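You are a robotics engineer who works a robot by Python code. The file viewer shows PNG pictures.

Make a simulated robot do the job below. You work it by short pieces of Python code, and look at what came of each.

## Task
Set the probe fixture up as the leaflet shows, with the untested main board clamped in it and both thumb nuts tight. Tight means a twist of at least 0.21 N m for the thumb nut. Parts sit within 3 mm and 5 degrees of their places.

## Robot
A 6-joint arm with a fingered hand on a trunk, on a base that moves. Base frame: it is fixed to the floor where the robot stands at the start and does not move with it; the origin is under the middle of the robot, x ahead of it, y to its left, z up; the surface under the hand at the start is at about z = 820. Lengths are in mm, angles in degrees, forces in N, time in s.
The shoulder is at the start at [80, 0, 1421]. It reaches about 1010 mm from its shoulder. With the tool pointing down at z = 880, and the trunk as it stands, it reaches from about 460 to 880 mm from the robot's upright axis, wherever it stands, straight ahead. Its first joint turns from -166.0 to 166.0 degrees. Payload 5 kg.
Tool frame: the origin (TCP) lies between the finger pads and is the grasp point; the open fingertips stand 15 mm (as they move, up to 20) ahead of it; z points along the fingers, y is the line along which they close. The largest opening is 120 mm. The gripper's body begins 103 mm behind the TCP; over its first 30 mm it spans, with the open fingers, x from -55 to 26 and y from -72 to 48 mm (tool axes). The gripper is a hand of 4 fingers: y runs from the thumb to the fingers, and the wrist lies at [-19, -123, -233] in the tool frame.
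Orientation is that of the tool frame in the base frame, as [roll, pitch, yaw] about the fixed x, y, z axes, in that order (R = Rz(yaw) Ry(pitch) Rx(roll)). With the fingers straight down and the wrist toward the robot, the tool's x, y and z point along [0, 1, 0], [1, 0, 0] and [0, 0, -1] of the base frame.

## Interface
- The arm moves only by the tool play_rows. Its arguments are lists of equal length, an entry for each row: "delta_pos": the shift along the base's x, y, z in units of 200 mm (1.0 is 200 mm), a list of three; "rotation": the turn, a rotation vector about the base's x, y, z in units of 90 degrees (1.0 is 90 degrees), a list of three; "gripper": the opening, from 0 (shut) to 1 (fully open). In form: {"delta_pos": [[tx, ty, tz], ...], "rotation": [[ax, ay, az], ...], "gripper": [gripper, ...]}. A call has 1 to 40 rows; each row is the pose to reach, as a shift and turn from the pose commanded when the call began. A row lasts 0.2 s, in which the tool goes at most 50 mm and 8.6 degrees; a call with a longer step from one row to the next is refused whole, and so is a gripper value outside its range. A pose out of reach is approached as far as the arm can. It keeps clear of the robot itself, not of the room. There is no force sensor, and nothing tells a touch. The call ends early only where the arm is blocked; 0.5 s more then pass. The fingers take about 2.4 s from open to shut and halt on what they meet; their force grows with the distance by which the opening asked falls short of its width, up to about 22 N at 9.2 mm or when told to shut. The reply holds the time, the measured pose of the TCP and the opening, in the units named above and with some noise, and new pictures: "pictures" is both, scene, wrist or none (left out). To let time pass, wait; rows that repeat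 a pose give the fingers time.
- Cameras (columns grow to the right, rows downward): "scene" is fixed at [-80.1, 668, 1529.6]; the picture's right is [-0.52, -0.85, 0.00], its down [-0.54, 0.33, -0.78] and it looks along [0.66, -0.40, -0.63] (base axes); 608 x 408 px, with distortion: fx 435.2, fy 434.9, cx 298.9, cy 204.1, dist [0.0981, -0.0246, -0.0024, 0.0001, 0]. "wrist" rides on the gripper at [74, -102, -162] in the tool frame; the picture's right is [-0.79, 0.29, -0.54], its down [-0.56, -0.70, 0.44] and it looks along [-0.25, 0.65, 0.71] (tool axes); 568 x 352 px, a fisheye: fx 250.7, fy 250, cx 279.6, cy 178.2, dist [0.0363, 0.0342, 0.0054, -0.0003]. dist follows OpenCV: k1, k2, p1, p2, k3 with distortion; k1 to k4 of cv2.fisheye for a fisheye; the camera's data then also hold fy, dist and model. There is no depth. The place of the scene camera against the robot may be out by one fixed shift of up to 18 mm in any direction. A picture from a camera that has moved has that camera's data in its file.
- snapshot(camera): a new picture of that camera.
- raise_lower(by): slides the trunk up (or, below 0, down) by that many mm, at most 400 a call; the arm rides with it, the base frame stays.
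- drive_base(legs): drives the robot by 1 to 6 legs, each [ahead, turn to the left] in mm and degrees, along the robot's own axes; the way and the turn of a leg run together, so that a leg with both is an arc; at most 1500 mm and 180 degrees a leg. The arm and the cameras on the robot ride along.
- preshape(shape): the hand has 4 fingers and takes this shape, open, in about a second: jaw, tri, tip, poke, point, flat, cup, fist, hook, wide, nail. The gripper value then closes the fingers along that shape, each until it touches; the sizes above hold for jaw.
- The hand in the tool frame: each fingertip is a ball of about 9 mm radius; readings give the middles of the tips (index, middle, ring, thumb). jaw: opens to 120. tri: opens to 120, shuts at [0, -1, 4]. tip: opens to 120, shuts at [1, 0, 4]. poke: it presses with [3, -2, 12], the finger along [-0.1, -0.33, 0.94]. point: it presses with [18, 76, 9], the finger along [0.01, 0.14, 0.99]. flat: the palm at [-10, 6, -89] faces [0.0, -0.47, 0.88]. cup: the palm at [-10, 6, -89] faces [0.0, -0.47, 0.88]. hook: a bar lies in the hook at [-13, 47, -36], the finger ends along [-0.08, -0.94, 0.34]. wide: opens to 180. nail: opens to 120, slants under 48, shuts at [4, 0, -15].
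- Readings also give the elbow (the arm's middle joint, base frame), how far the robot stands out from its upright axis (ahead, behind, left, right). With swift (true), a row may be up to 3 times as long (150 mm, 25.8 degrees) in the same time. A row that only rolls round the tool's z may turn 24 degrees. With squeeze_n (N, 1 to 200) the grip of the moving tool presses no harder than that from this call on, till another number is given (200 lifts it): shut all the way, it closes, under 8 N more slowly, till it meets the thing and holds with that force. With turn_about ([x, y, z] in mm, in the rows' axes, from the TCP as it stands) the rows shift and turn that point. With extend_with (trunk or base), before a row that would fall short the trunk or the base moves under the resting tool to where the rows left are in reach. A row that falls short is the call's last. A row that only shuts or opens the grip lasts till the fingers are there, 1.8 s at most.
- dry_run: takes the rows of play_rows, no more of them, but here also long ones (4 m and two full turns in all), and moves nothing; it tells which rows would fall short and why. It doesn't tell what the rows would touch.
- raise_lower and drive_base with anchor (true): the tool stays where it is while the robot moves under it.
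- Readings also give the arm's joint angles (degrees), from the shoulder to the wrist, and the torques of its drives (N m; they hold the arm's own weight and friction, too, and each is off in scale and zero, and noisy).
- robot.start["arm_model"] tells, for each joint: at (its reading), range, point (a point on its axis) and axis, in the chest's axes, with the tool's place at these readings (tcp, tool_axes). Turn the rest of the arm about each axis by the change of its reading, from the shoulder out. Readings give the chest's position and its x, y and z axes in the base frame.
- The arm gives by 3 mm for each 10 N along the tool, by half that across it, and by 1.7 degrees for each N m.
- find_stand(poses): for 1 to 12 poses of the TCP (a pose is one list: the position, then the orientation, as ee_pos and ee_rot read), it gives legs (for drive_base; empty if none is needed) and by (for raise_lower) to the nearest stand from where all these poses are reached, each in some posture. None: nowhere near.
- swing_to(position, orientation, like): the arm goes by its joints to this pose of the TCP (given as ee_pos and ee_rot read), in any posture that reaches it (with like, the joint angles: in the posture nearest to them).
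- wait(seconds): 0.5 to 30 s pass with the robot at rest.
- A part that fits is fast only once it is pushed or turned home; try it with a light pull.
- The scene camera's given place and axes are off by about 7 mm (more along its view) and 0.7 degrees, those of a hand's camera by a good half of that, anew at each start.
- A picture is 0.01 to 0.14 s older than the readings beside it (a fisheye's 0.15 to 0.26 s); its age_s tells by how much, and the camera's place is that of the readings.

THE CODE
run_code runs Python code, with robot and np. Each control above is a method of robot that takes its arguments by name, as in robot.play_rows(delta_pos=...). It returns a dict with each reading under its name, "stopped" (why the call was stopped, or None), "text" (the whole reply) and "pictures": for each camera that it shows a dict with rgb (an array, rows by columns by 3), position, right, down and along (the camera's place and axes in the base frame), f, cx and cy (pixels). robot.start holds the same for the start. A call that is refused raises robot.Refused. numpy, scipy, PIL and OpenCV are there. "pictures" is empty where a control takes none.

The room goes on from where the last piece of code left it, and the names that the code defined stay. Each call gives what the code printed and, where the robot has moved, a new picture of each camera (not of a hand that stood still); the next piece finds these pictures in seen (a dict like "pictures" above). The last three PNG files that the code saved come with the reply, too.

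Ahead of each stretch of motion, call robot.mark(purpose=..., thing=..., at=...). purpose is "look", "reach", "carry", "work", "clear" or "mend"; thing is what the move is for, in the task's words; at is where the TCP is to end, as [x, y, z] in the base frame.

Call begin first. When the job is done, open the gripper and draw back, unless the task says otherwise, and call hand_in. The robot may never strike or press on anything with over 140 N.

Request:
begin()

```text
The code runs in /workdir/runs/start0.
time_s: 0.0
ee_pos: [704.7, 116.8, 1180.8]
ee_rot: [180.0, -0.1, 90.0]
gripper_width: 119.6
shape: jaw
fingertips: [[7.9, 67.7, 5.0], [-14.0, 69.5, 4.8], [-36.3, 69.3, -0.4], [-0.1, -68.4, 1.5]]
joint angles: [-11.0, 42.1, 0.0, 106.6, -7.1, -112.0, 6.2]
joint torques: [1.0, 26.5, 0.54, 6.58, -0.22, 1.54, -0.09]
elbow: [376.7, 59.8, 1148.5]
trunk travel left (down, up): [-700.0, 140.0]
robot x, y, heading: [-1.2, 1.0, -0.2]
stands out: [797.0, 296.0, 338.0, 338.0]
chest position: [-1.0, 0.4, 1420.1]
chest axes: [[1.0, 0.0, -0.0001], [0.0, 1.0, 0.0], [0.0001, 0.0, 1.0]]
at 0 s; pictures: scene, wrist
```

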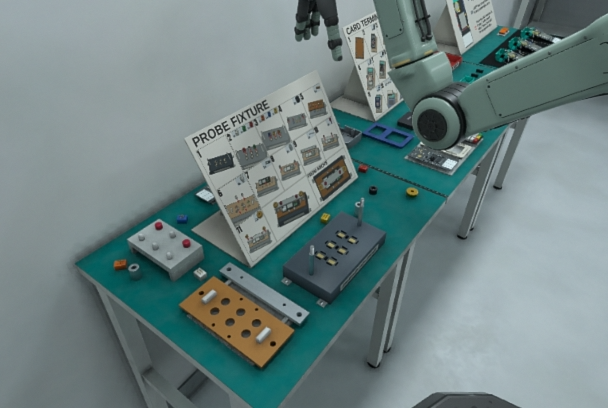

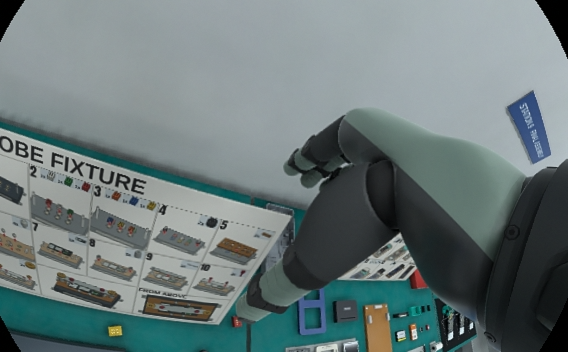

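```python
from PIL import Image
import cv2, os
print(os.getcwd())
print(robot.start.keys())
for k,v in robot.start.items():
    if k!='pictures': print(k, v)
for c,p in robot.start['pictures'].items():
    print(c,{k:v for k,v in p.items() if k!='rgb'})
def up(img,box,s,name):
    im=Image.fromarray(img).crop(box); im=im.resize((int(im.width*s),int(im.height*s)),Image.BICUBIC); im.save(name)
sc=robot.start['pictures']['scene']['rgb']; wr=robot.start['pictures']['wrist']['rgb']
up(sc,(170,55,380,280),5,'a.png')
up(sc,(70,160,440,390),4,'b.png')
up(wr,(0,120,310,352),4.5,'c.png')
```

```text
/workdir/runs/start0
dict_keys(['stopped', 'text', 'time_s', 'ee_pos', 'ee_rot', 'gripper_width', 'shape', 'fingertips', 'joint angles', 'joint torques', 'elbow', 'trunk travel left (down, up)', 'robot x, y, heading', 'stands out', 'chest position', 'chest axes', 'pictures', 'arm_model'])
stopped None
text time_s: 0.0
ee_pos: [704.7, 116.8, 1180.8]
ee_rot: [180.0, -0.1, 90.0]
gripper_width: 119.6
shape: jaw
fingertips: [[7.9, 67.7, 5.0], [-14.0, 69.5, 4.8], [-36.3, 69.3, -0.4], [-0.1, -68.4, 1.5]]
joint angles: [-11.0, 42.1, 0.0, 106.6, -7.1, -112.0, 6.2]
joint torques: [1.0, 26.5, 0.54, 6.58, -0.22, 1.54, -0.09]
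elbow: [376.7, 59.8, 1148.5]
trunk travel left (down, up): [-700.0, 140.0]
robot x, y, heading: [-1.2, 1.0, -0.2]
stands out: [797.0, 296.0, 338.0, 338.0]
chest position: [-1.0, 0.4, 1420.1]
chest axes: [[1.0, 0.0, -0.0001], [0.0, 1.0, 0.0], [0.0001, 0.0, 1.0]]
time_s 0.0
ee_pos [704.7, 116.8, 1180.8]
ee_rot [180.0, -0.1, 90.0]
gripper_width 119.6
shape jaw
fingertips [[7.9, 67.7, 5.0], [-14.0, 69.5, 4.8], [-36.3, 69.3, -0.4], [-0.1, -68.4, 1.5]]
joint angles [-11.0, 42.1, 0.0, 106.6, -7.1, -112.0, 6.2]
joint torques [1.0, 26.5, 0.54, 6.58, -0.22, 1.54, -0.09]
elbow [376.7, 59.8, 1148.5]
trunk travel left (down, up) [-700.0, 140.0]
robot x, y, heading [-1.2, 1.0, -0.2]
stands out [797.0, 296.0, 338.0, 338.0]
chest position [-1.0, 0.4, 1420.1]
chest axes [[1.0, 0.0, -0.0001], [0.0, 1.0, 0.0], [0.0001, 0.0, 1.0]]
arm_model {'at': [-11.04, 42.09, 0.0, 106.59, -7.13, -112.04, 6.17], 'range': [[-164.0, 164.0], [-66.0, 124.0], [0.0, 0.0], [2.0, 147.0], [-164.0, 164.0], [-115.0, 115.0], [-172.0, 172.0]], 'point': [[79.8, -0.1, 105.1], [79.8, -0.1, 0.1], [160.2, 15.6, -90.5], [375.9, 57.7, -276.0], [463.9, 74.8, -203.2], [581.8, 97.8, -5.8], [623.9, 97.8, -61.7]], 'axis': [[0.0001, 0.0, -1.0], [0.1914, -0.9815, 0.0], [0.0, 0.0, 0.0], [0.1914, -0.9815, 0.0], [0.5101, 0.0995, 0.8543], [0.0858, -0.9942, 0.0645], [0.6018, 0.0001, -0.7986]], 'slides': [False, False, False, False, False, False, False], 'tcp': [704.7, 117.3, -238.8], 'tool_axes': [[0.0, 1.0, 0.0001], [1.0, 0.0, 0.0], [0.0, 0.0001, -1.0]]}
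scene {'position': array([ -80.1,  668. , 1529.6]), 'right': array([-0.5192, -0.8546,  0.    ]), 'down': array([-0.5382,  0.327 , -0.7768]), 'along': array([ 0.6639, -0.4033, -0.6298]), 'f': 435.2, 'cx': 298.9, 'cy': 204.1, 'fy': 434.9, 'dist': array([ 0.0981, -0.0246, -0.0024,  0.0001,  0.    ]), 'model': 'radial', 'age_s': 0.024}
wrist {'position': array([ 604.8,  191.4, 1344.4]), 'right': array([ 0.2874, -0.7907,  0.5405]), 'down': array([-0.7008, -0.5583, -0.4441]), 'along': array([ 0.6529, -0.2512, -0.7146]), 'f': 250.7, 'cx': 279.6, 'cy': 178.2, 'fy': 250.0, 'dist': array([ 0.0363,  0.0342,  0.0054, -0.0003]), 'model': 'fisheye', 'age_s': 0.201}
at 0 s; pictures: a.png, b.png, c.png
```

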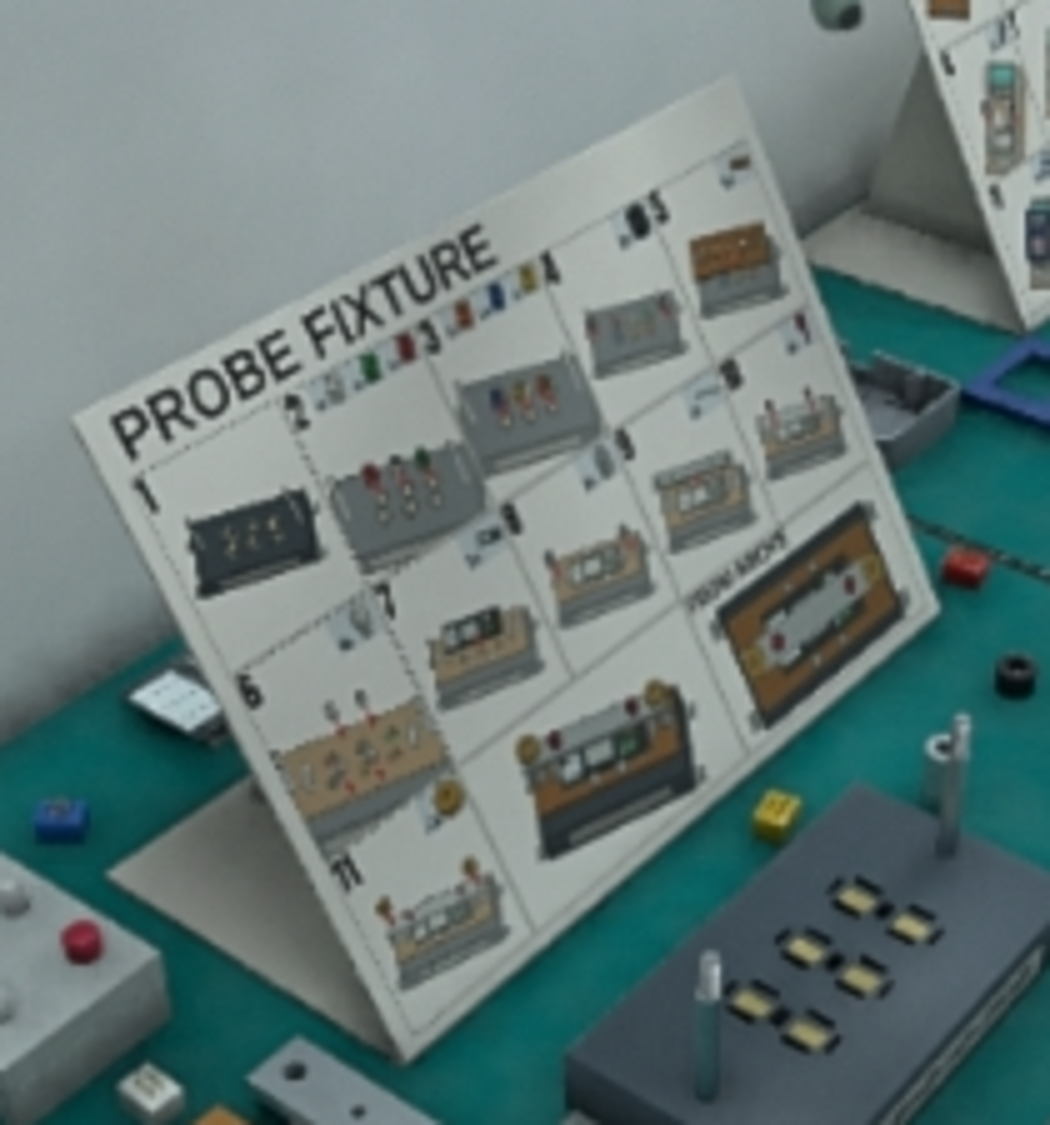

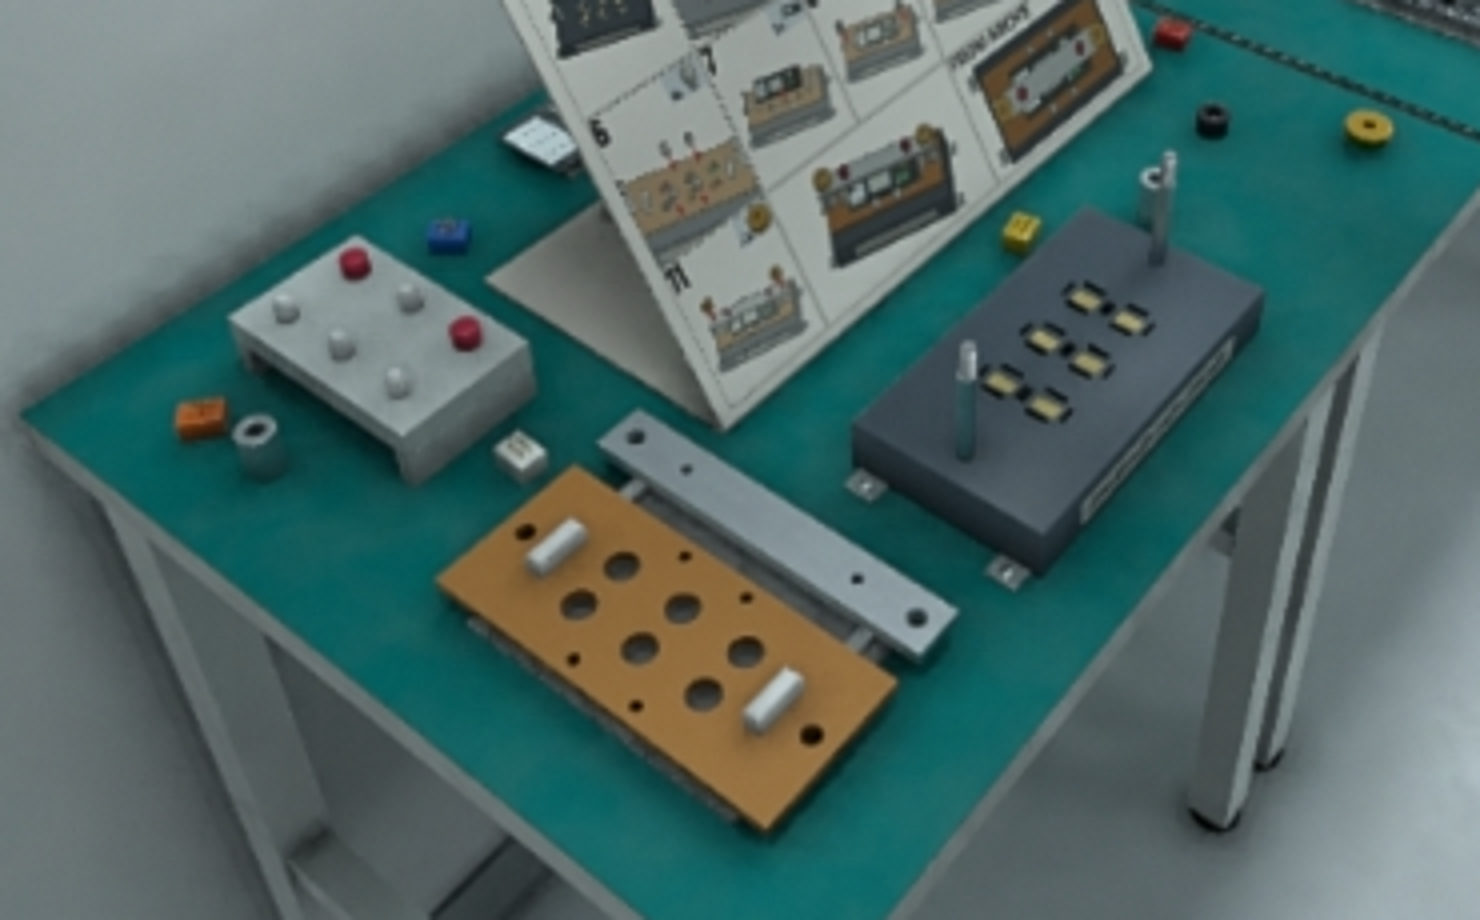

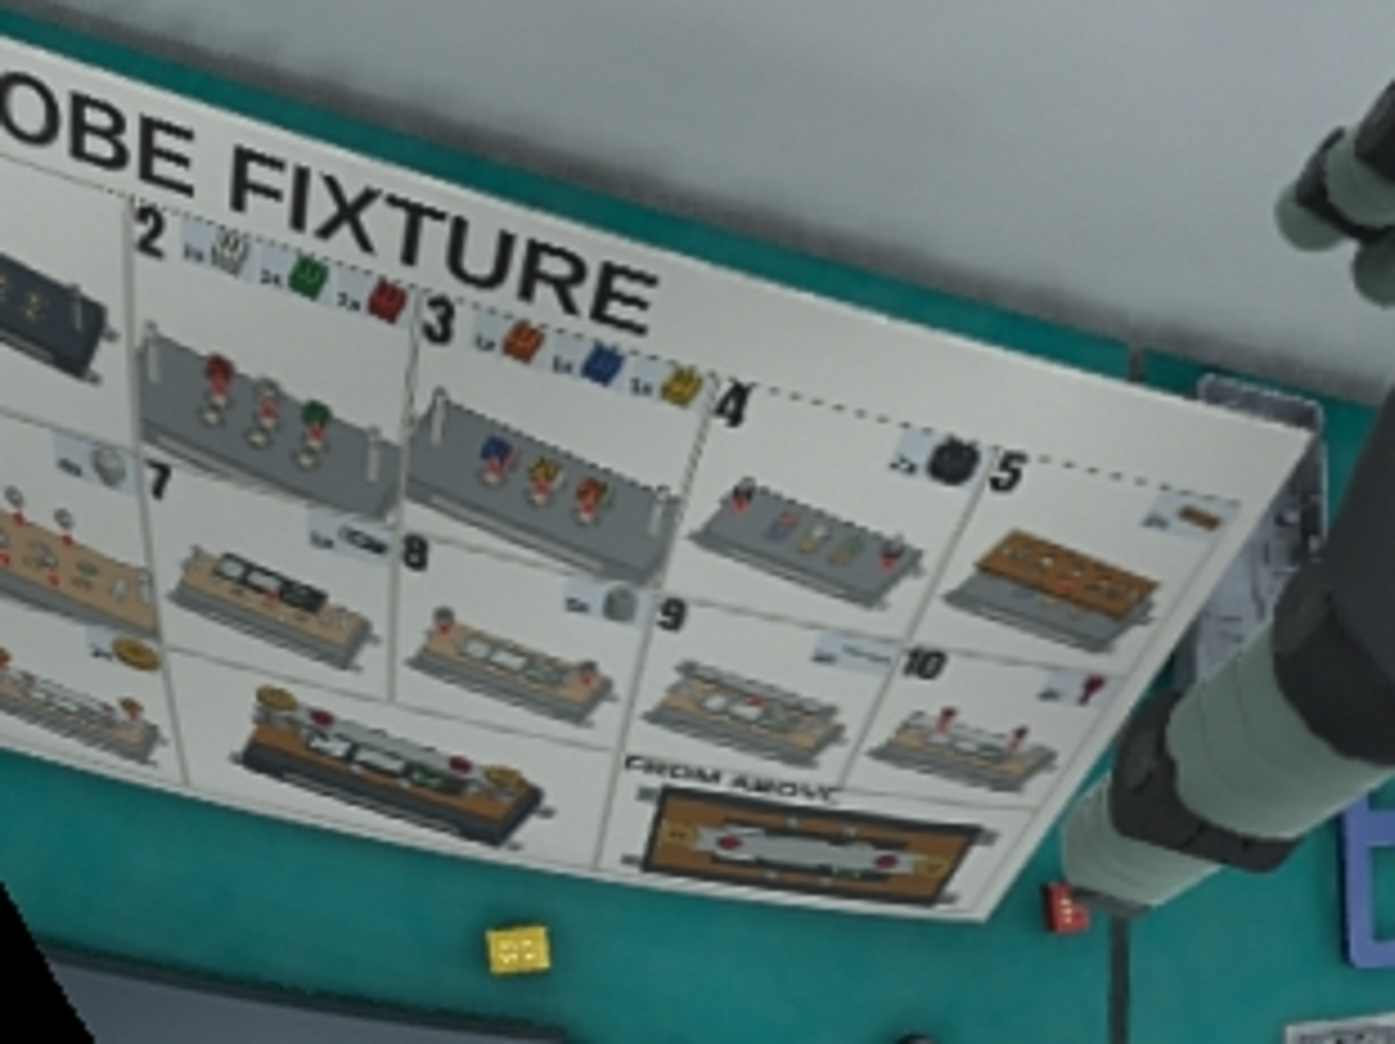

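```python
from scipy.spatial.transform import Rotation as Rot
def snap(cam,n=1):
    ps=[robot.snapshot(camera=cam)['pictures'][cam] for i in range(n)]
    p=dict(ps[-1]); p['rgb']=np.mean([q['rgb'].astype(float) for q in ps],0).round().astype(np.uint8)
    for k in ('position','right','down','along'): p[k]=np.mean([q[k] for q in ps],0)
    return p
def camR(p): 
    R=np.array([p['right'],p['down'],p['along']],float); U,S,Vt=np.linalg.svd(R); return U@Vt
def proj(p,X):
    X=np.atleast_2d(np.array(X,float)); c=(X-p['position'])@camR(p).T
    d=p['dist']
    if p['model']=='fisheye':
        r=np.hypot(c[:,0],c[:,1]); th=np.arctan2(r,c[:,2]); td=th*(1+d[0]*th**2+d[1]*th**4+d[2]*th**6+d[3]*th**8)
        s=td/np.maximum(r,1e-9); x=c[:,0]*s; y=c[:,1]*s
    else:
        a=c[:,0]/c[:,2]; b=c[:,1]/c[:,2]; r2=a*a+b*b; k=1+d[0]*r2+d[1]*r2**2+d[4]*r2**3
        x=a*k+2*d[2]*a*b+d[3]*(r2+2*a*a); y=b*k+d[2]*(r2+2*b*b)+2*d[3]*a*b
    return np.stack([x*p['f']+p['cx'],y*p['fy']+p['cy']],1)
def ray(p,uv):
    uv=np.atleast_2d(np.array(uv,float)); x=(uv[:,0]-p['cx'])/p['f']; y=(uv[:,1]-p['cy'])/p['fy']; d=p['dist']
    if p['model']=='fisheye':
        td=np.hypot(x,y); th=td.copy()
        for i in range(20):
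            f=th*(1+d[0]*th**2+d[1]*th**4+d[2]*th**6+d[3]*th**8)-td
            g=1+3*d[0]*th**2+5*d[1]*th**4+7*d[2]*th**6+9*d[3]*th**8; th=th-f/g
        s=np.sin(th)/np.maximum(td,1e-9); c=np.stack([x*s,y*s,np.cos(th)],1)
    else:
        a=x.copy(); b=y.copy()
        for i in range(30):
            r2=a*a+b*b; k=1+d[0]*r2+d[1]*r2**2+d[4]*r2**3
            a=(x-2*d[2]*a*b-d[3]*(r2+2*a*a))/k; b=(y-d[2]*(r2+2*b*b)-2*d[3]*a*b)/k
        c=np.stack([a,b,np.ones_like(a)],1); c/=np.linalg.norm(c,axis=1)[:,None]
    return c@camR(p)
def bp(p,uv,z):
    r=ray(p,uv); t=(np.array(z,float)-p['position'][2])/r[:,2]; return np.squeeze(p['position']+r*t[:,None])
def tri(obs):
    A=np.zeros((3,3)); b=np.zeros(3)
    for p,uv in obs:
        r=ray(p,uv)[0]; M=np.eye(3)-np.outer(r,r); A+=M; b+=M@p['position']
    X=np.linalg.solve(A,b); return X,[np.round(proj(p,X)[0]-uv,1).tolist() for p,uv in obs]
def ortho(p,x0,x1,y0,y1,z,s=2,name=None,grid=50):
    # image up = +x, image left = +y
    xs=x1-np.arange(int((x1-x0)*s))/s; ys=y1-np.arange(int((y1-y0)*s))/s
    Y,X=np.meshgrid(ys,xs); P=np.stack([X.ravel(),Y.ravel(),np.full(X.size,z)],1)
    uv=proj(p,P).astype(np.float32)
    im=cv2.remap(p['rgb'],uv[:,0].reshape(X.shape),uv[:,1].reshape(X.shape),cv2.INTER_CUBIC)
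    if grid:
        ov=im.copy()
        for x in np.arange(np.ceil(x0/grid)*grid,x1,grid):
            r=int(round((x1-x)*s)); cv2.line(ov,(0,r),(im.shape[1],r),(255,255,0),1); cv2.putText(im,'%d'%x,(2,r-2),0,0.45,(255,255,0),1)
        for y in np.arange(np.ceil(y0/grid)*grid,y1,grid):
            c=int(round((y1-y)*s)); cv2.line(ov,(c,0),(c,im.shape[0]),(255,255,0),1); cv2.putText(im,'%d'%y,(c+2,12),0,0.45,(255,255,0),1)
        im=cv2.addWeighted(im,0.75,ov,0.25,0)
    if name: Image.fromarray(im).save(name)
    return im
np.set_printoptions(precision=1,suppress=True,linewidth=150)
S0=snap('scene',8); W0=snap('wrist',8)
ortho(S0,300,1100,-350,700,820,1.4,'a.png')
ortho(W0,300,1100,-500,550,820,1.4,'b.png')
up(S0['rgb'],(304,60,608,260),4.5,'c.png')
print(robot.snapshot(camera='scene')['text'])
```

```text
taken
at 0 s; pictures: a.png, b.png, c.png
```

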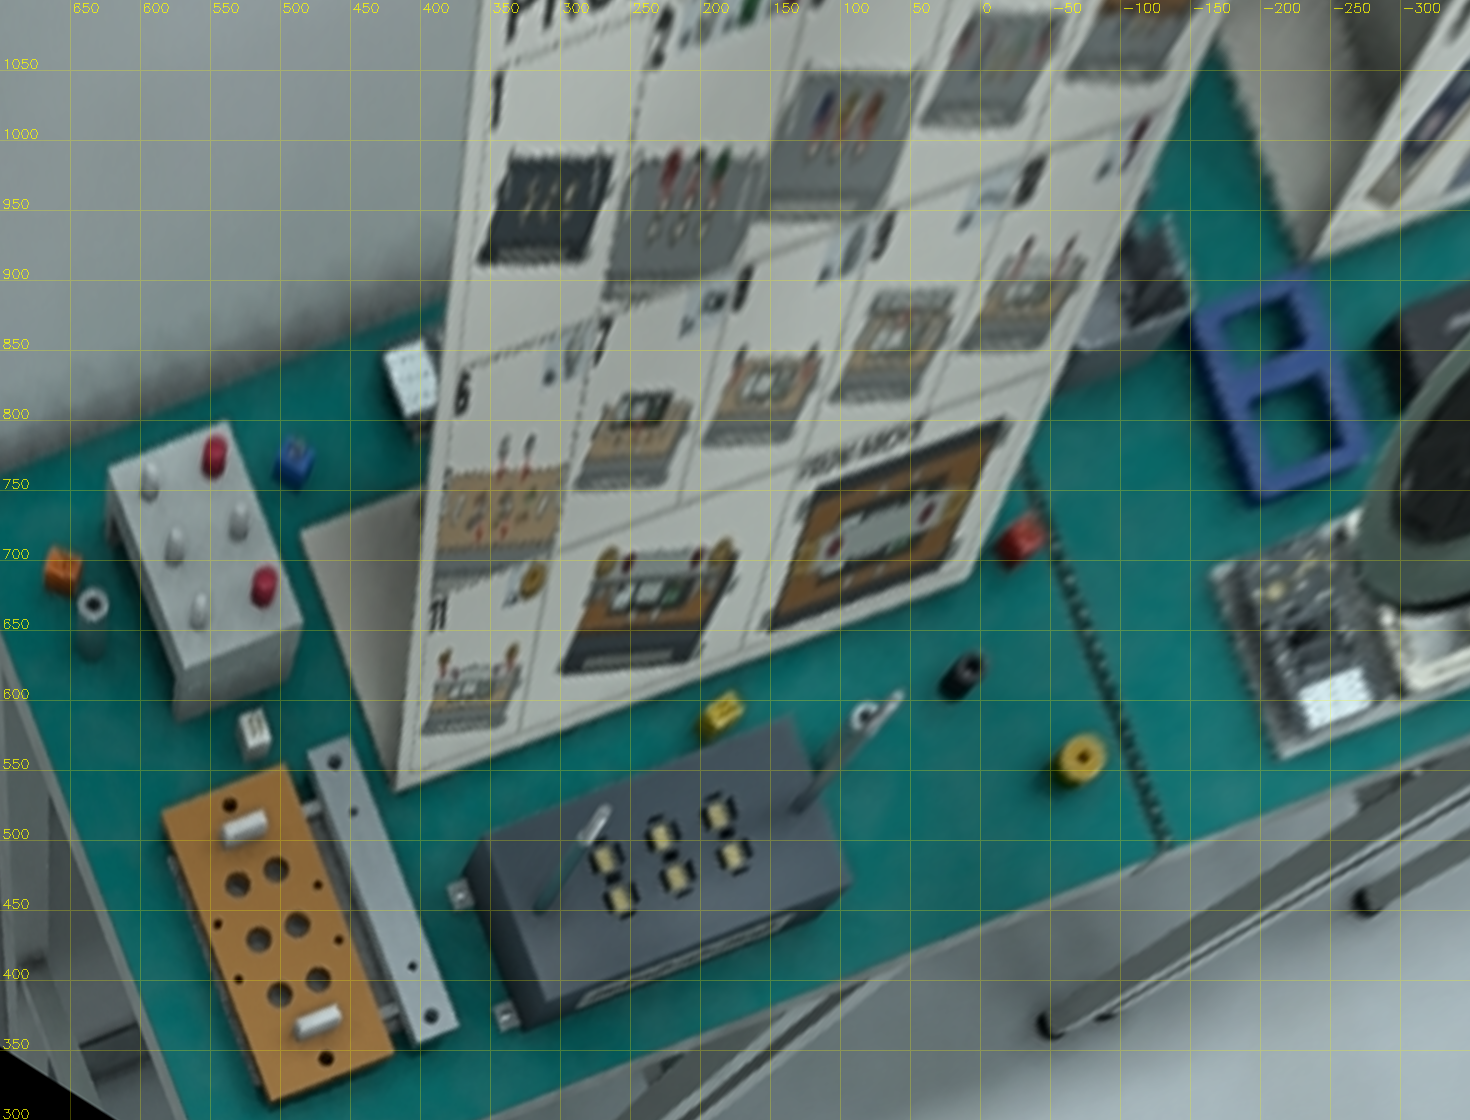

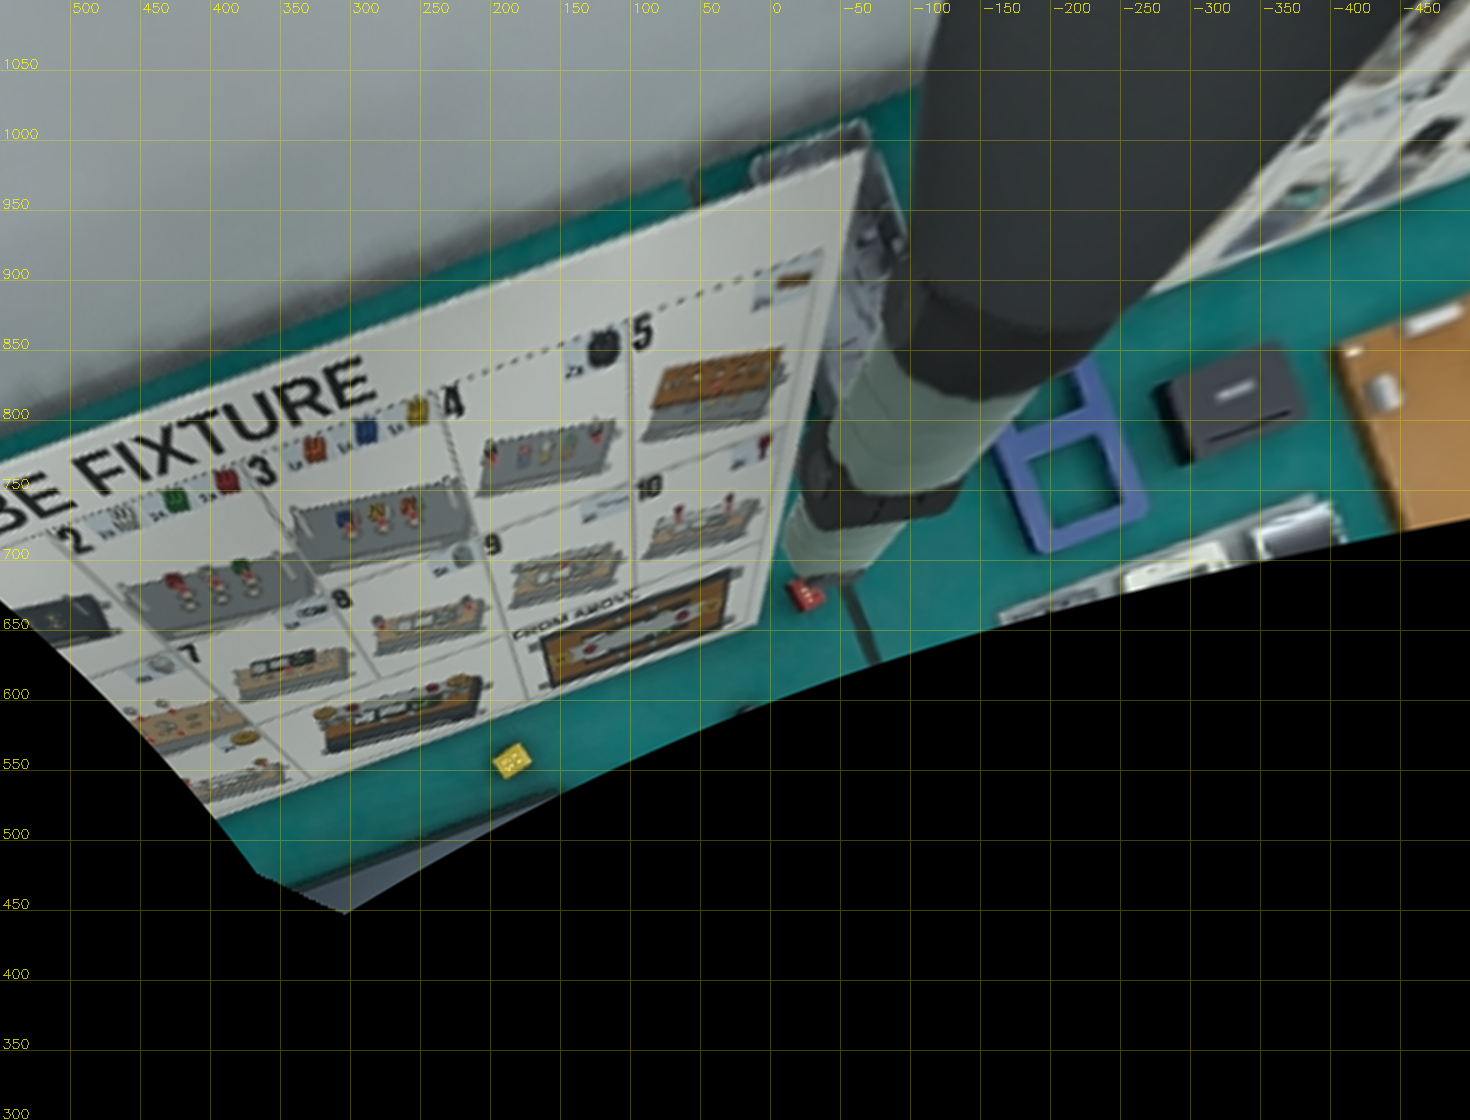

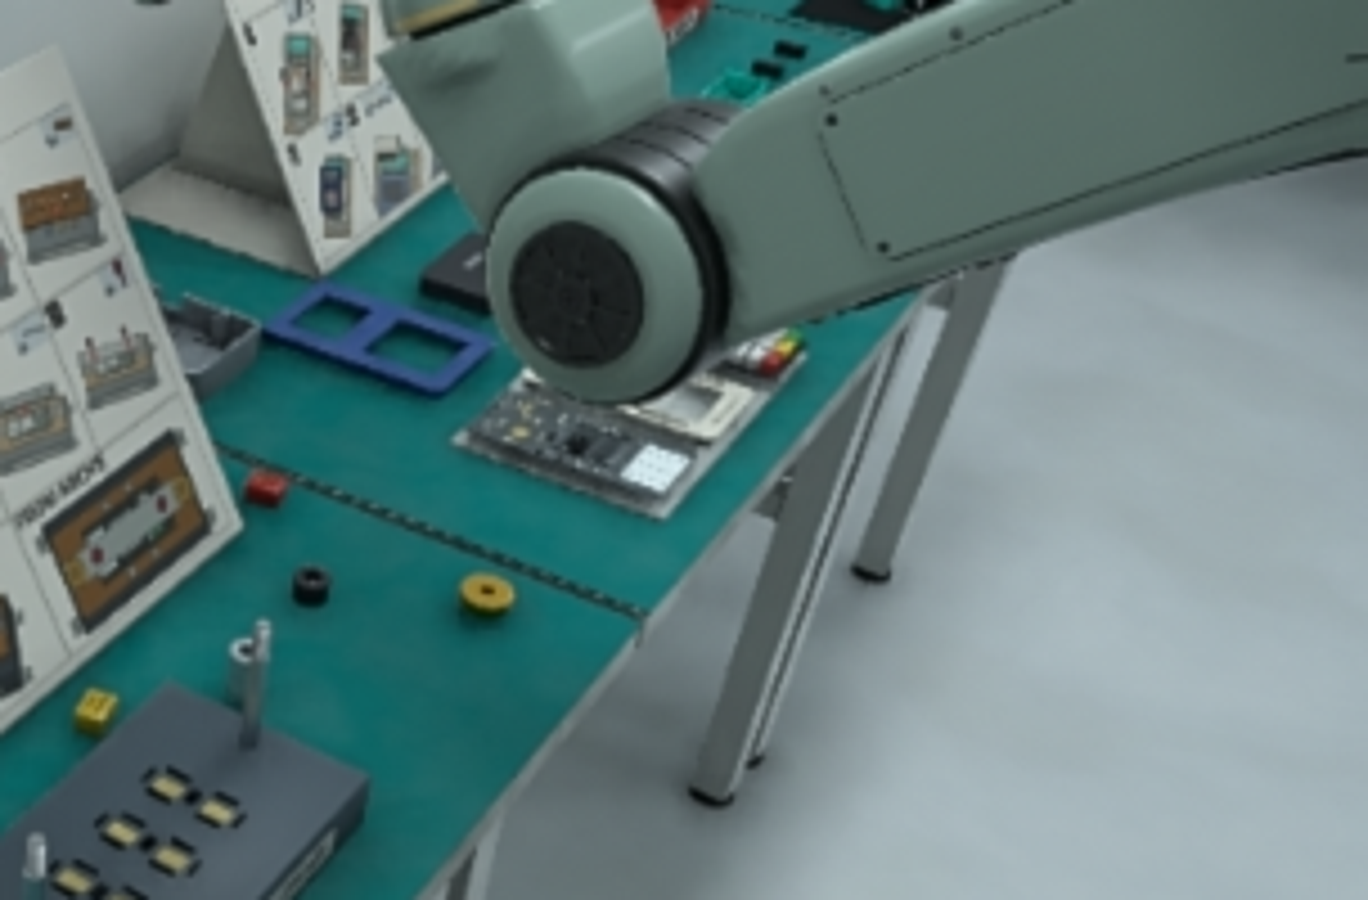

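```python
def a2s(x,y): return (170+x/5-0.4,55+y/5-0.4)
def c2w(x,y): return (x/4.5-0.39,120+y/4.5-0.39)
for n,(s,w) in dict(TR=((733,72),(1312,430)),BR=((940,608),(985,920)),yel=((777,808),(519,948)),red=((967,560),(1067,908)),n2=((297,412),(148,232)),n5=((657,208),(1006,472)),n8=((512,520),(414,552)),n10=((731,376),(922,665))).items():
    print(n,tri([(S0,a2s(*s)),(W0,c2w(*w))]))
print(bp(S0,a2s(405,1062),820),bp(S0,a2s(940,608),820),bp(W0,c2w(985,920),820),bp(S0,a2s(107,875),820))
am=robot.start['arm_model']
JP=np.array(am['point']); JA=np.array(am['axis']); Q0=np.array(am['at']); JR=np.array(am['range'])
T0=np.eye(4); T0[:3,:3]=np.array(am['tool_axes']).T; T0[:3,3]=am['tcp']
def fk_all(q):
    T=np.eye(4); Ts=[]
    for i in range(7):
        if i!=2:
            a=JA[i]/np.linalg.norm(JA[i]); R=Rot.from_rotvec(a*np.radians(q[i]-Q0[i])).as_matrix()
            M=np.eye(4); M[:3,:3]=R; M[:3,3]=JP[i]-R@JP[i]; T=T@M
        Ts.append(T.copy())
    return Ts,T@T0
Ts,T=fk_all(np.zeros(7)); print(T)
for i in range(7): print(i,(Ts[i]@np.r_[JP[i],1])[:3],np.round(Ts[i][:3,:3]@JA[i],3)*100)
up(W0['rgb'],(0,0,568,352),2.5,'a.png')
```

```text
TR (array([ 784.7,   83. , 1108.9]), [[3.6, 0.1], [-3.5, -6.0]])
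BR (array([656.5,  26.2, 848. ]), [[2.9, -0.6], [-2.5, -3.1]])
yel (array([564.5, 192.2, 845.4]), [[3.7, -0.1], [-2.5, -4.6]])
red (array([674.4,  -3.6, 858.4]), [[2.5, -0.6], [-2.3, -2.7]])
n2 (array([ 672.1,  370.4, 1056.6]), [[5.0, 2.8], [-1.7, -10.2]])
n5 (array([ 747. ,  147.5, 1068.1]), [[4.3, 0.6], [-3.4, -7.8]])
n8 (array([657.6, 279.3, 984.4]), [[4.5, 1.2], [-2.5, -7.7]])
n10 (array([707.8, 129.3, 993. ]), [[3.9, 0.0], [-3.3, -5.9]])
[535.6 417.9 820. ] [688.6   8.4 820. ] [655.5   9.3 820. ] [719.1 485.6 820. ]
[[   -0.      0.8    -0.6    37.8]
 [    1.     -0.     -0.     19.4]
 [   -0.     -0.6    -0.8 -1006.9]
 [    0.      0.      0.      1. ]]
0 [ 79.8  -0.1 105.1] [   0.   -0. -100.]
1 [79.8 -0.1  0.1] [  -0. -100.   -0.]
2 [  79.9   -0.1 -122. ] [0. 0. 0.]
3 [ 118.6   -0.  -407. ] [  -0. -100.   -0.]
4 [  79.9   -0.1 -515.8] [   0.    0. -100.]
5 [  79.9   -0.1 -746.9] [  -0. -100.    0.]
6 [  79.9   -0.1 -816.9] [   0.   -0. -100.]
at 0 s; pictures: a.png
```

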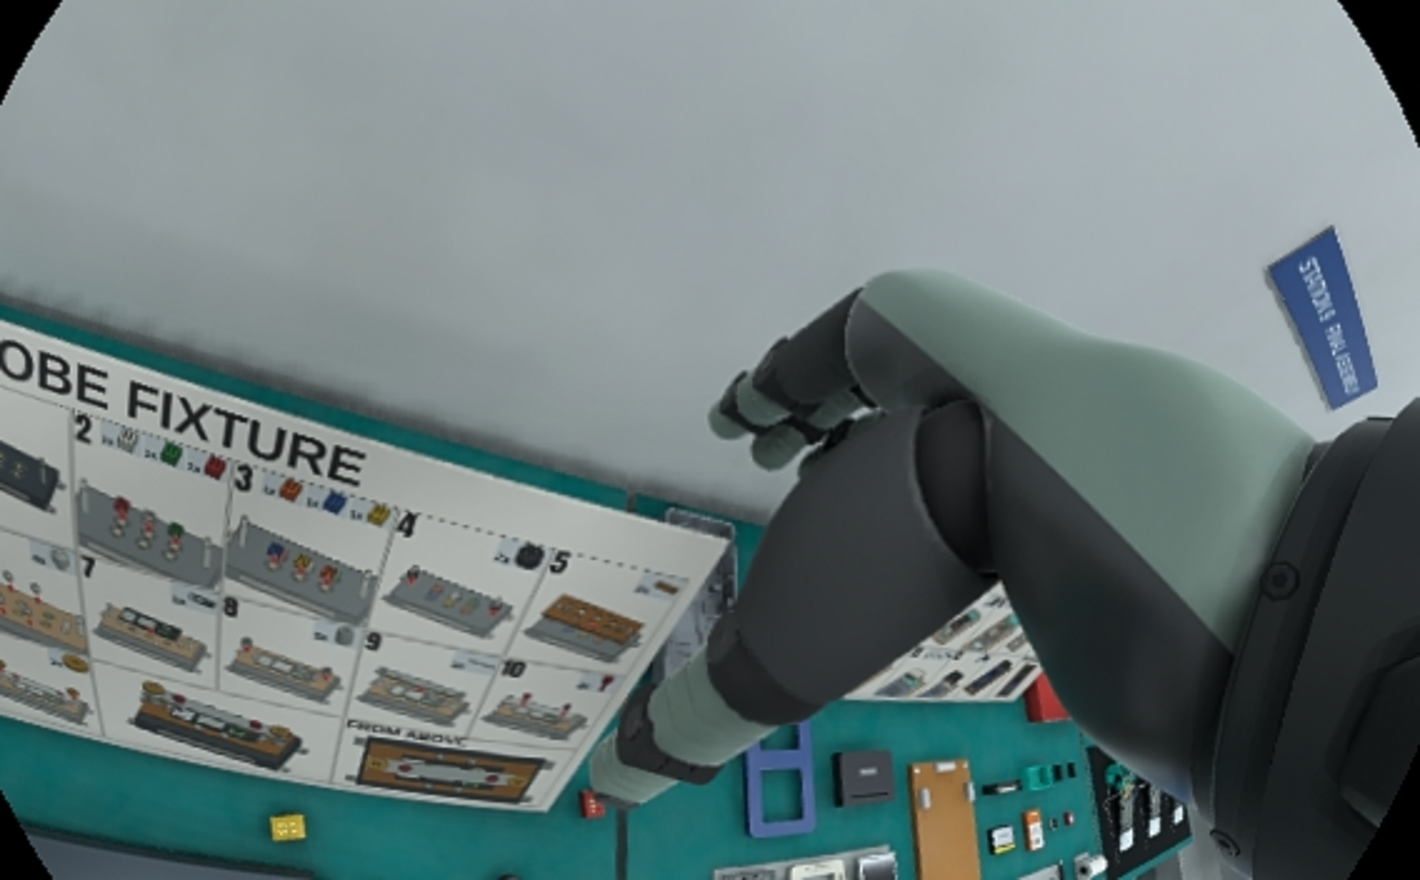

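```python
from scipy.optimize import least_squares
TH=np.radians(20.0)
RB=Rot.from_euler('z',TH).as_matrix()   # bench (v,w,z) -> base
def B(v,w,z): return RB@np.array([v,w,z],float)
def toB(X): return np.array(X,float)@RB
RD=np.array([[0,1,0],[1,0,0],[0,0,-1]],float)
def ori(yaw=0,tilt=0,side=0):
    # yaw: heading of tool y against the bench's depth; tilt>0: fingers point forward (wrist lower); side: about tool y
    return Rot.from_euler('z',TH+np.radians(yaw)).as_matrix()@Rot.from_euler('y',-tilt,degrees=True).as_matrix()@Rot.from_euler('x',side,degrees=True).as_matrix()@RD
class St: pass
st=St(); st.r=robot.start
st.P=np.array(robot.start['ee_pos'],float); st.R=RD.copy(); st.g=1.0
def chest(r=None):
    r=r or st.r; C=np.eye(4); C[:3,:3]=np.array(r['chest axes']).T; C[:3,3]=r['chest position']; return C
def chest_at(v,w,head,z=1420):
    C=np.eye(4); C[:3,:3]=Rot.from_euler('z',TH+np.radians(head)).as_matrix(); C[:3,3]=B(v,w,z); return C
IDX=[0,1,3,4,5,6]
def ik(P,R,C=None,q0=None):
    C=chest() if C is None else C
    q0=np.array(st.r['joint angles'] if q0 is None else q0,float)
    T=np.eye(4); T[:3,:3]=R; T[:3,3]=P; T=np.linalg.inv(C)@T
    def f(x):
        q=np.zeros(7); q[IDX]=x; F=fk_all(q)[1]
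        return np.r_[F[:3,3]-T[:3,3],300*Rot.from_matrix(F[:3,:3]@T[:3,:3].T).as_rotvec()]
    lo,hi=JR[IDX,0],JR[IDX,1]
    s=least_squares(f,np.clip(q0[IDX],lo+.01,hi-.01),bounds=(lo,hi),max_nfev=60)
    q=np.zeros(7); q[IDX]=s.x; return q,np.linalg.norm(s.fun)
def armpts(q,C=None):
    C=chest() if C is None else C
    Ts,T=fk_all(q); g=lambda i:(C@Ts[i]@np.r_[JP[i],1])[:3]
    return g(1),g(3),g(4),g(5),g(6),C@T
o=S0['rgb'].copy(); o=cv2.resize(o,None,fx=2,fy=2)
pts=armpts(Q0)
for X in list(pts[:5])+[pts[5][:3,3]]+[pts[5][:3,3]+pts[5][:3,:3]@np.array(t) for t in robot.start['fingertips']]:
    u=proj(S0,X)[0]; print(X,u); cv2.circle(o,tuple(np.round(u*2+.5).astype(int).tolist()),3,(255,0,0),-1)
Image.fromarray(o).save('a.png')
r=robot.snapshot(camera='wrist'); print(r.keys())
pp=np.array([robot.snapshot(camera='wrist')['pictures']['wrist']['position'] for i in range(8)]); print(pp.std(0),pp.mean(0))
for yaw,tilt,pos in [(-60,0,(760,200,1170)),(-45,-15,(740,200,1170)),(-70,-20,(740,200,1170)),(0,-20,(760,100,1170)),(-90,0,(740,150,1170))]:
    for z in (1420,1550):
        C=chest(); C[2,3]=z
        R=ori(yaw,tilt); P=B(*pos); q,e=ik(P,R,C); print(yaw,tilt,z,q,round(e,1),'cam',toB(P+R@[74,-102,-162]),toB(R@[-.25,.65,.71])*100)
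```

```text
[  78.8    0.3 1420.2] [822.4 -32. ]
[ 374.9   58.1 1144.1] [458.3 123. ]
[ 462.9   75.2 1216.9] [423.9  68.8]
[ 580.8   98.2 1414.2] [386.7 -72.2]
[ 622.9   98.2 1358.3] [366.9 -36.8]
[ 703.7  117.7 1181.2] [328.   52.2]
[ 771.4  125.6 1176.2] [308.3  45.7]
[ 773.2  103.7 1176.4] [316.   43.6]
[ 773.    81.4 1181.6] [324.2  39.5]
[ 635.3  117.6 1179.7] [346.4  63.2]
dict_keys(['stopped', 'text', 'taken', 'pictures'])
[0. 0. 0.] [ 604.8  191.4 1344.4]
-60 0 1420 [ -48.    61.7    0.    59.3  -40.9 -113.2   68.7] 0.0 cam [ 773.1  325.3 1332. ] [ 10.8 -68.8 -71. ]
-60 0 1550 [ -48.    53.9    0.    53.   -38.  -102.2   78.1] 0.0 cam [ 773.1  325.3 1332. ] [ 10.8 -68.8 -71. ]
-45 -15 1420 [ -42.6   60.3    0.    66.   -22.8 -115.    55.4] 12.4 cam [ 752.3  292.3 1352.9] [ 13.7 -49.1 -85.4]
-45 -15 1550 [ -42.6   50.1    0.    64.9  -21.  -105.2   60.3] 0.0 cam [ 752.3  292.3 1352.9] [ 13.7 -49.1 -85.4]
-70 -20 1420 [ -41.7   69.9    0.    44.7  -19.2 -115.    82.9] 33.1 cam [ 795.7  263.3 1357.1] [-10.9 -43.1 -88.9]
-70 -20 1550 [ -41.8   54.3    0.    56.9  -18.2 -110.8   85.2] 0.0 cam [ 795.7  263.3 1357.1] [-10.9 -43.1 -88.9]
0 -20 1420 [ -29.4   59.5    0.    69.5   -2.9 -112.2    7.8] 0.0 cam [ 719.6  174.  1357.1] [ 36.8 -25.  -88.9]
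0 -20 1550 [-29.4  49.9   0.   66.1  -2.8 -99.1   8.5] 0.0 cam [ 719.6  174.  1357.1] [ 36.8 -25.  -88.9]
-90 0 1420 [ -44.7   79.4    0.    19.8  -36.7 -115.   104. ] 27.8 cam [ 814.  252. 1332.] [-25. -65. -71.]
-90 0 1550 [ -44.9   59.8    0.    40.8  -36.5 -113.3  103.8] 0.0 cam [ 814.  252. 1332.] [-25. -65. -71.]
at 0 s; pictures: a.png
```

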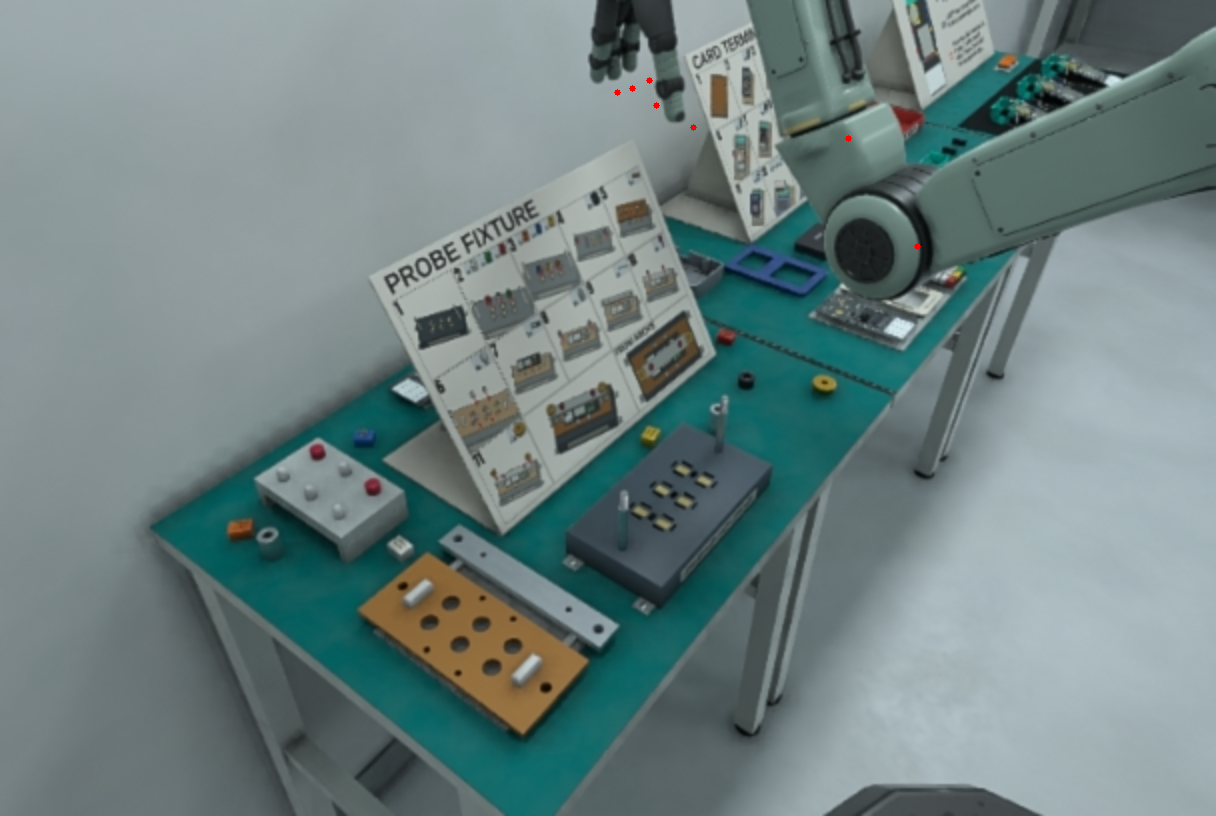

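```python
LOG=[]; PIC={}
def measured(r=None):
    r=r or st.r; return np.array(r['ee_pos'],float),Rot.from_euler('xyz',r['ee_rot'],degrees=True).as_matrix()
def resync():
    st.P,st.R=measured()
def plan(wps,smooth=2.0):
    # wps: dicts P,R,g,v(mm/row),w(deg/row),n(min rows)
    P=st.P.copy(); R=st.R.copy(); g=st.g; K=20
    Ps=[P]; Qs=[Rot.from_matrix(R).as_quat()]; Gs=[g]
    for wp in wps:
        P1=np.array(wp.get('P',P),float); R1=wp.get('R',R); g1=wp.get('g',g)
        rv=Rot.from_matrix(R1@R.T).as_rotvec()
        n=max(np.linalg.norm(P1-P)/wp.get('v',42),np.degrees(np.linalg.norm(rv))/wp.get('w',7.5),wp.get('n',0.05))
        m=max(1,int(np.ceil(n*K)))
        for i in range(1,m+1):
            t=i/m; Ps.append(P+(P1-P)*t); q=Rot.from_matrix(Rot.from_rotvec(rv*t).as_matrix()@R).as_quat()
            if q@Qs[-1]<0: q=-q
            Qs.append(q); Gs.append(g+(g1-g)*t)
        P,R,g=P1,R1,g1
    A=np.c_[np.array(Ps),np.array(Qs),np.array(Gs)]
    k=max(1,int(smooth*K)); A=np.r_[np.repeat(A[:1],k-1,0),A,np.repeat(A[-1:],k-1,0)]
    c=np.cumsum(np.r_[np.zeros((1,8)),A],0); A=(c[k:]-c[:-k])/k
    n=max(1,int(np.ceil((len(A)-1)/K-1e-6))); idx=np.round(np.linspace(0,len(A)-1,n+1)).astype(int)[1:]
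    return [(a[:3],Rot.from_quat(a[3:7]).as_matrix(),float(np.clip(a[7],0,1))) for a in A[idx]]
def rowargs(rows):
    return dict(delta_pos=[((p-st.P)/200).tolist() for p,R,g in rows],rotation=[(Rot.from_matrix(R@st.R.T).as_rotvec()/(np.pi/2)).tolist() for p,R,g in rows],gripper=[g for p,R,g in rows])
def show(r=None):
    r=r or st.r; P,R=measured(r)
    print('t',r['time_s'],'bench',toB(P),'err',toB(P-st.P),np.round(np.degrees(toB(Rot.from_matrix(R@st.R.T).as_rotvec())),1),'w',r['gripper_width'],'q',r['joint angles'],'stopped',r['stopped'])
def play(rows,quiet=False,**kw):
    while rows:
        n=len(rows) if len(rows)<=40 else (40 if len(rows)>80 else (len(rows)+1)//2)
        part,rows=rows[:n],rows[n:]
        r=robot.play_rows(**rowargs(part),pictures='none',**kw); st.r=r; LOG.append({k:v for k,v in r.items() if k!='pictures'})
        st.P,st.R,st.g=part[-1][0].copy(),part[-1][1].copy(),part[-1][2]
        if r['stopped']:
            show(); print(r['text']); resync(); raise RuntimeError('stopped: %s'%r['stopped'])
    if not quiet: show()
    return st.r
def go(*wps,smooth=2.0,quiet=False,**kw): return play(plan(wps,smooth),quiet=quiet,**kw)
def dry(*wps,smooth=2.0):
    rows=plan(wps,smooth); 
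    if len(rows)>40: rows=[rows[i] for i in np.round(np.linspace(0,len(rows)-1,40)).astype(int)]
    print(len(rows),robot.dry_run(**rowargs(rows))['text'])
def mark(purpose,thing,P): robot.mark(purpose=purpose,thing=thing,at=[round(float(x),1) for x in P])
def look(name,n=4,scene=True):
    p=snap('wrist',n); p['r']={k:v for k,v in st.r.items() if k!='pictures'}; p['cmd']=(st.P.copy(),st.R.copy()); PIC[name]=p
    if scene: p['scene']=snap('scene',n)
    return p
L1=dict(P=B(770,180,1165),R=ori(-52))
print(ik(L1['P'],L1['R'])); dry(L1)
mark('look','parts behind the leaflet',L1['P']); go(L1)
p=look('L1'); up(p['rgb'],(0,0,568,352),2.6,'a.png')
```

```text
(array([ -45.7,   58.6,    0. ,   65.3,  -38.7, -109.8,   59.6]), np.float64(8.13424859526226e-13))
10 every row is in reach
fingertips at the last pose, as now bent (base frame): [[724.0, 404.0, 1162.0], [713.0, 385.0, 1161.0], [702.0, 366.0, 1166.0], [604.0, 470.0, 1164.0]]
t 2.5 bench [ 769.8  180.5 1165.9] err [-0.2  0.5  0.9] [0.  0.1 0.1] w 119.6 q [-45.9, 58.5, 0.0, 65.5, -38.7, -110.0, 59.5] stopped None
at 2 s; pictures: scene, wrist, a.png
```

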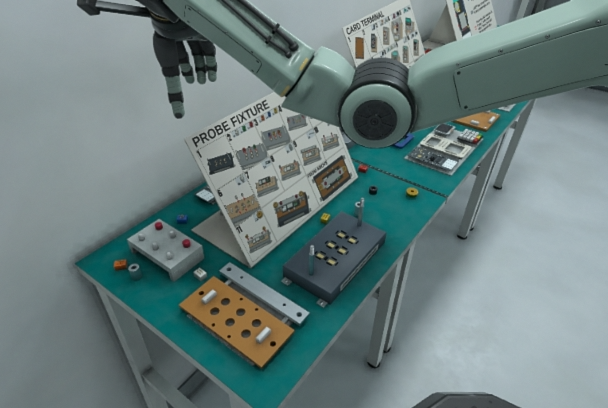

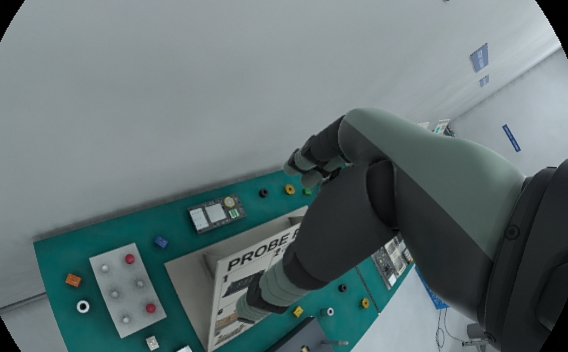

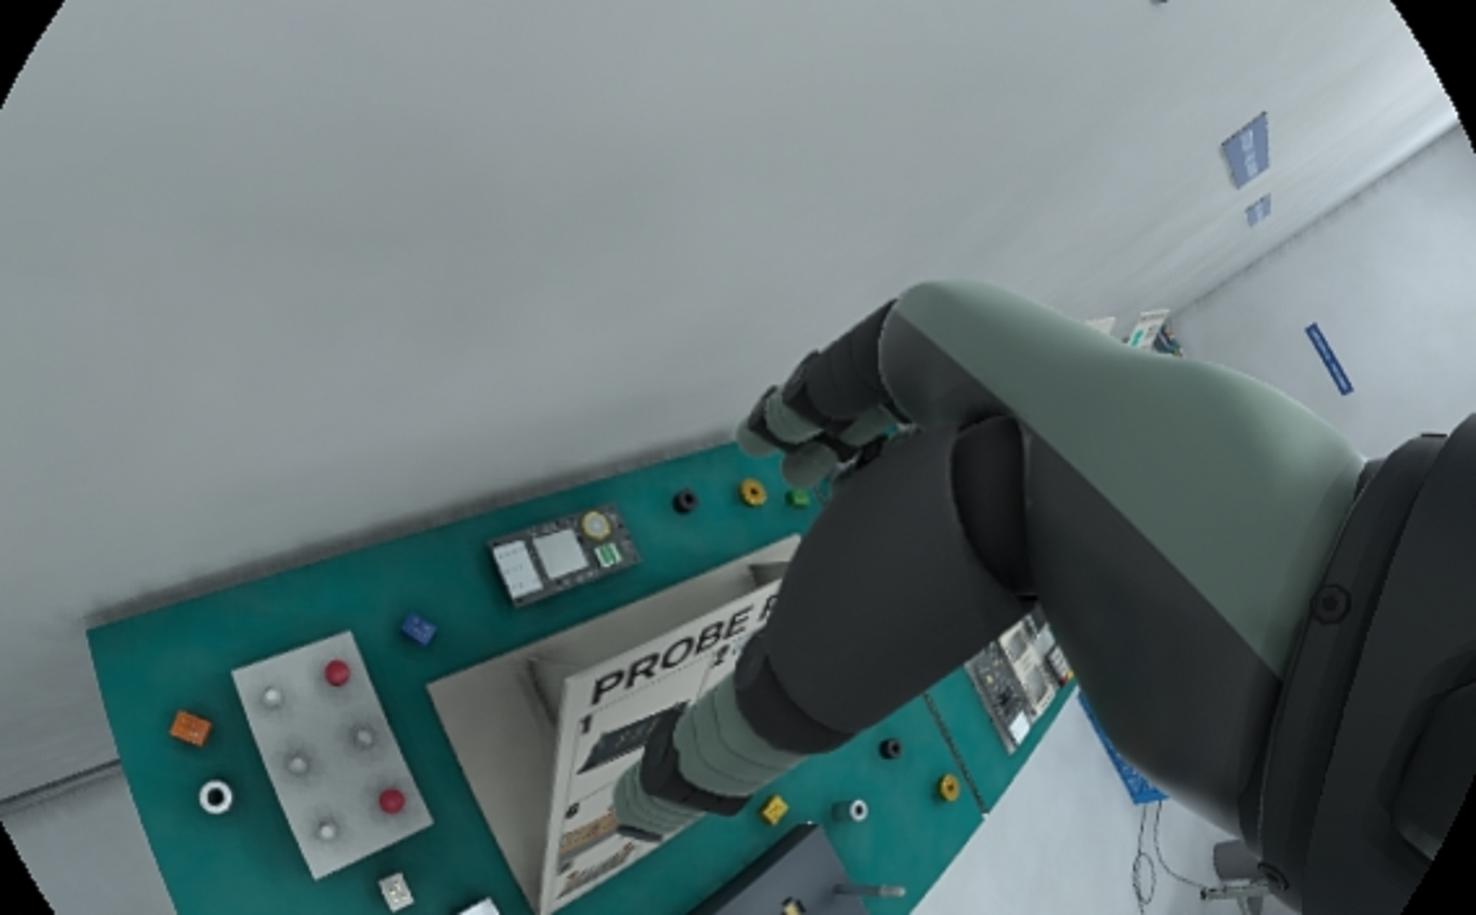

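```python
def orthoB(p,v0,v1,w0,w1,z,s=2,name=None,grid=50,gain=1.0):
    xs=v1-np.arange(int((v1-v0)*s))/s; ys=w1-np.arange(int((w1-w0)*s))/s
    Y,X=np.meshgrid(ys,xs); P=np.stack([X.ravel(),Y.ravel(),np.full(X.size,z)],1)@RB.T
    uv=proj(p,P).astype(np.float32)
    im=cv2.remap(p['rgb'],uv[:,0].reshape(X.shape),uv[:,1].reshape(X.shape),cv2.INTER_CUBIC)
    if gain!=1: im=np.clip(255*(im/255.)**(1/gain),0,255).astype(np.uint8)
    if grid:
        ov=im.copy()
        for x in np.arange(np.ceil(v0/grid)*grid,v1,grid):
            r=int(round((v1-x)*s)); cv2.line(ov,(0,r),(im.shape[1],r),(255,255,0),1); cv2.putText(im,'%d'%x,(2,r-2),0,0.45,(255,255,0),1)
        for y in np.arange(np.ceil(w0/grid)*grid,w1,grid):
            c=int(round((w1-y)*s)); cv2.line(ov,(c,0),(c,im.shape[0]),(255,255,0),1); cv2.putText(im,'%d'%y,(c+2,12),0,0.45,(255,255,0),1)
        im=cv2.addWeighted(im,0.75,ov,0.25,0)
    if name: Image.fromarray(im).save(name)
    return im
orthoB(PIC['L1'],380,980,-330,470,820,1.8,'a.png')
up(PIC['L1']['rgb'],(170,150,340,270),8,'b.png')
up(PIC['L1']['scene']['rgb'],(100,0,450,180),4,'c.png')
```

```text
at 2 s; pictures: a.png, b.png, c.png
```

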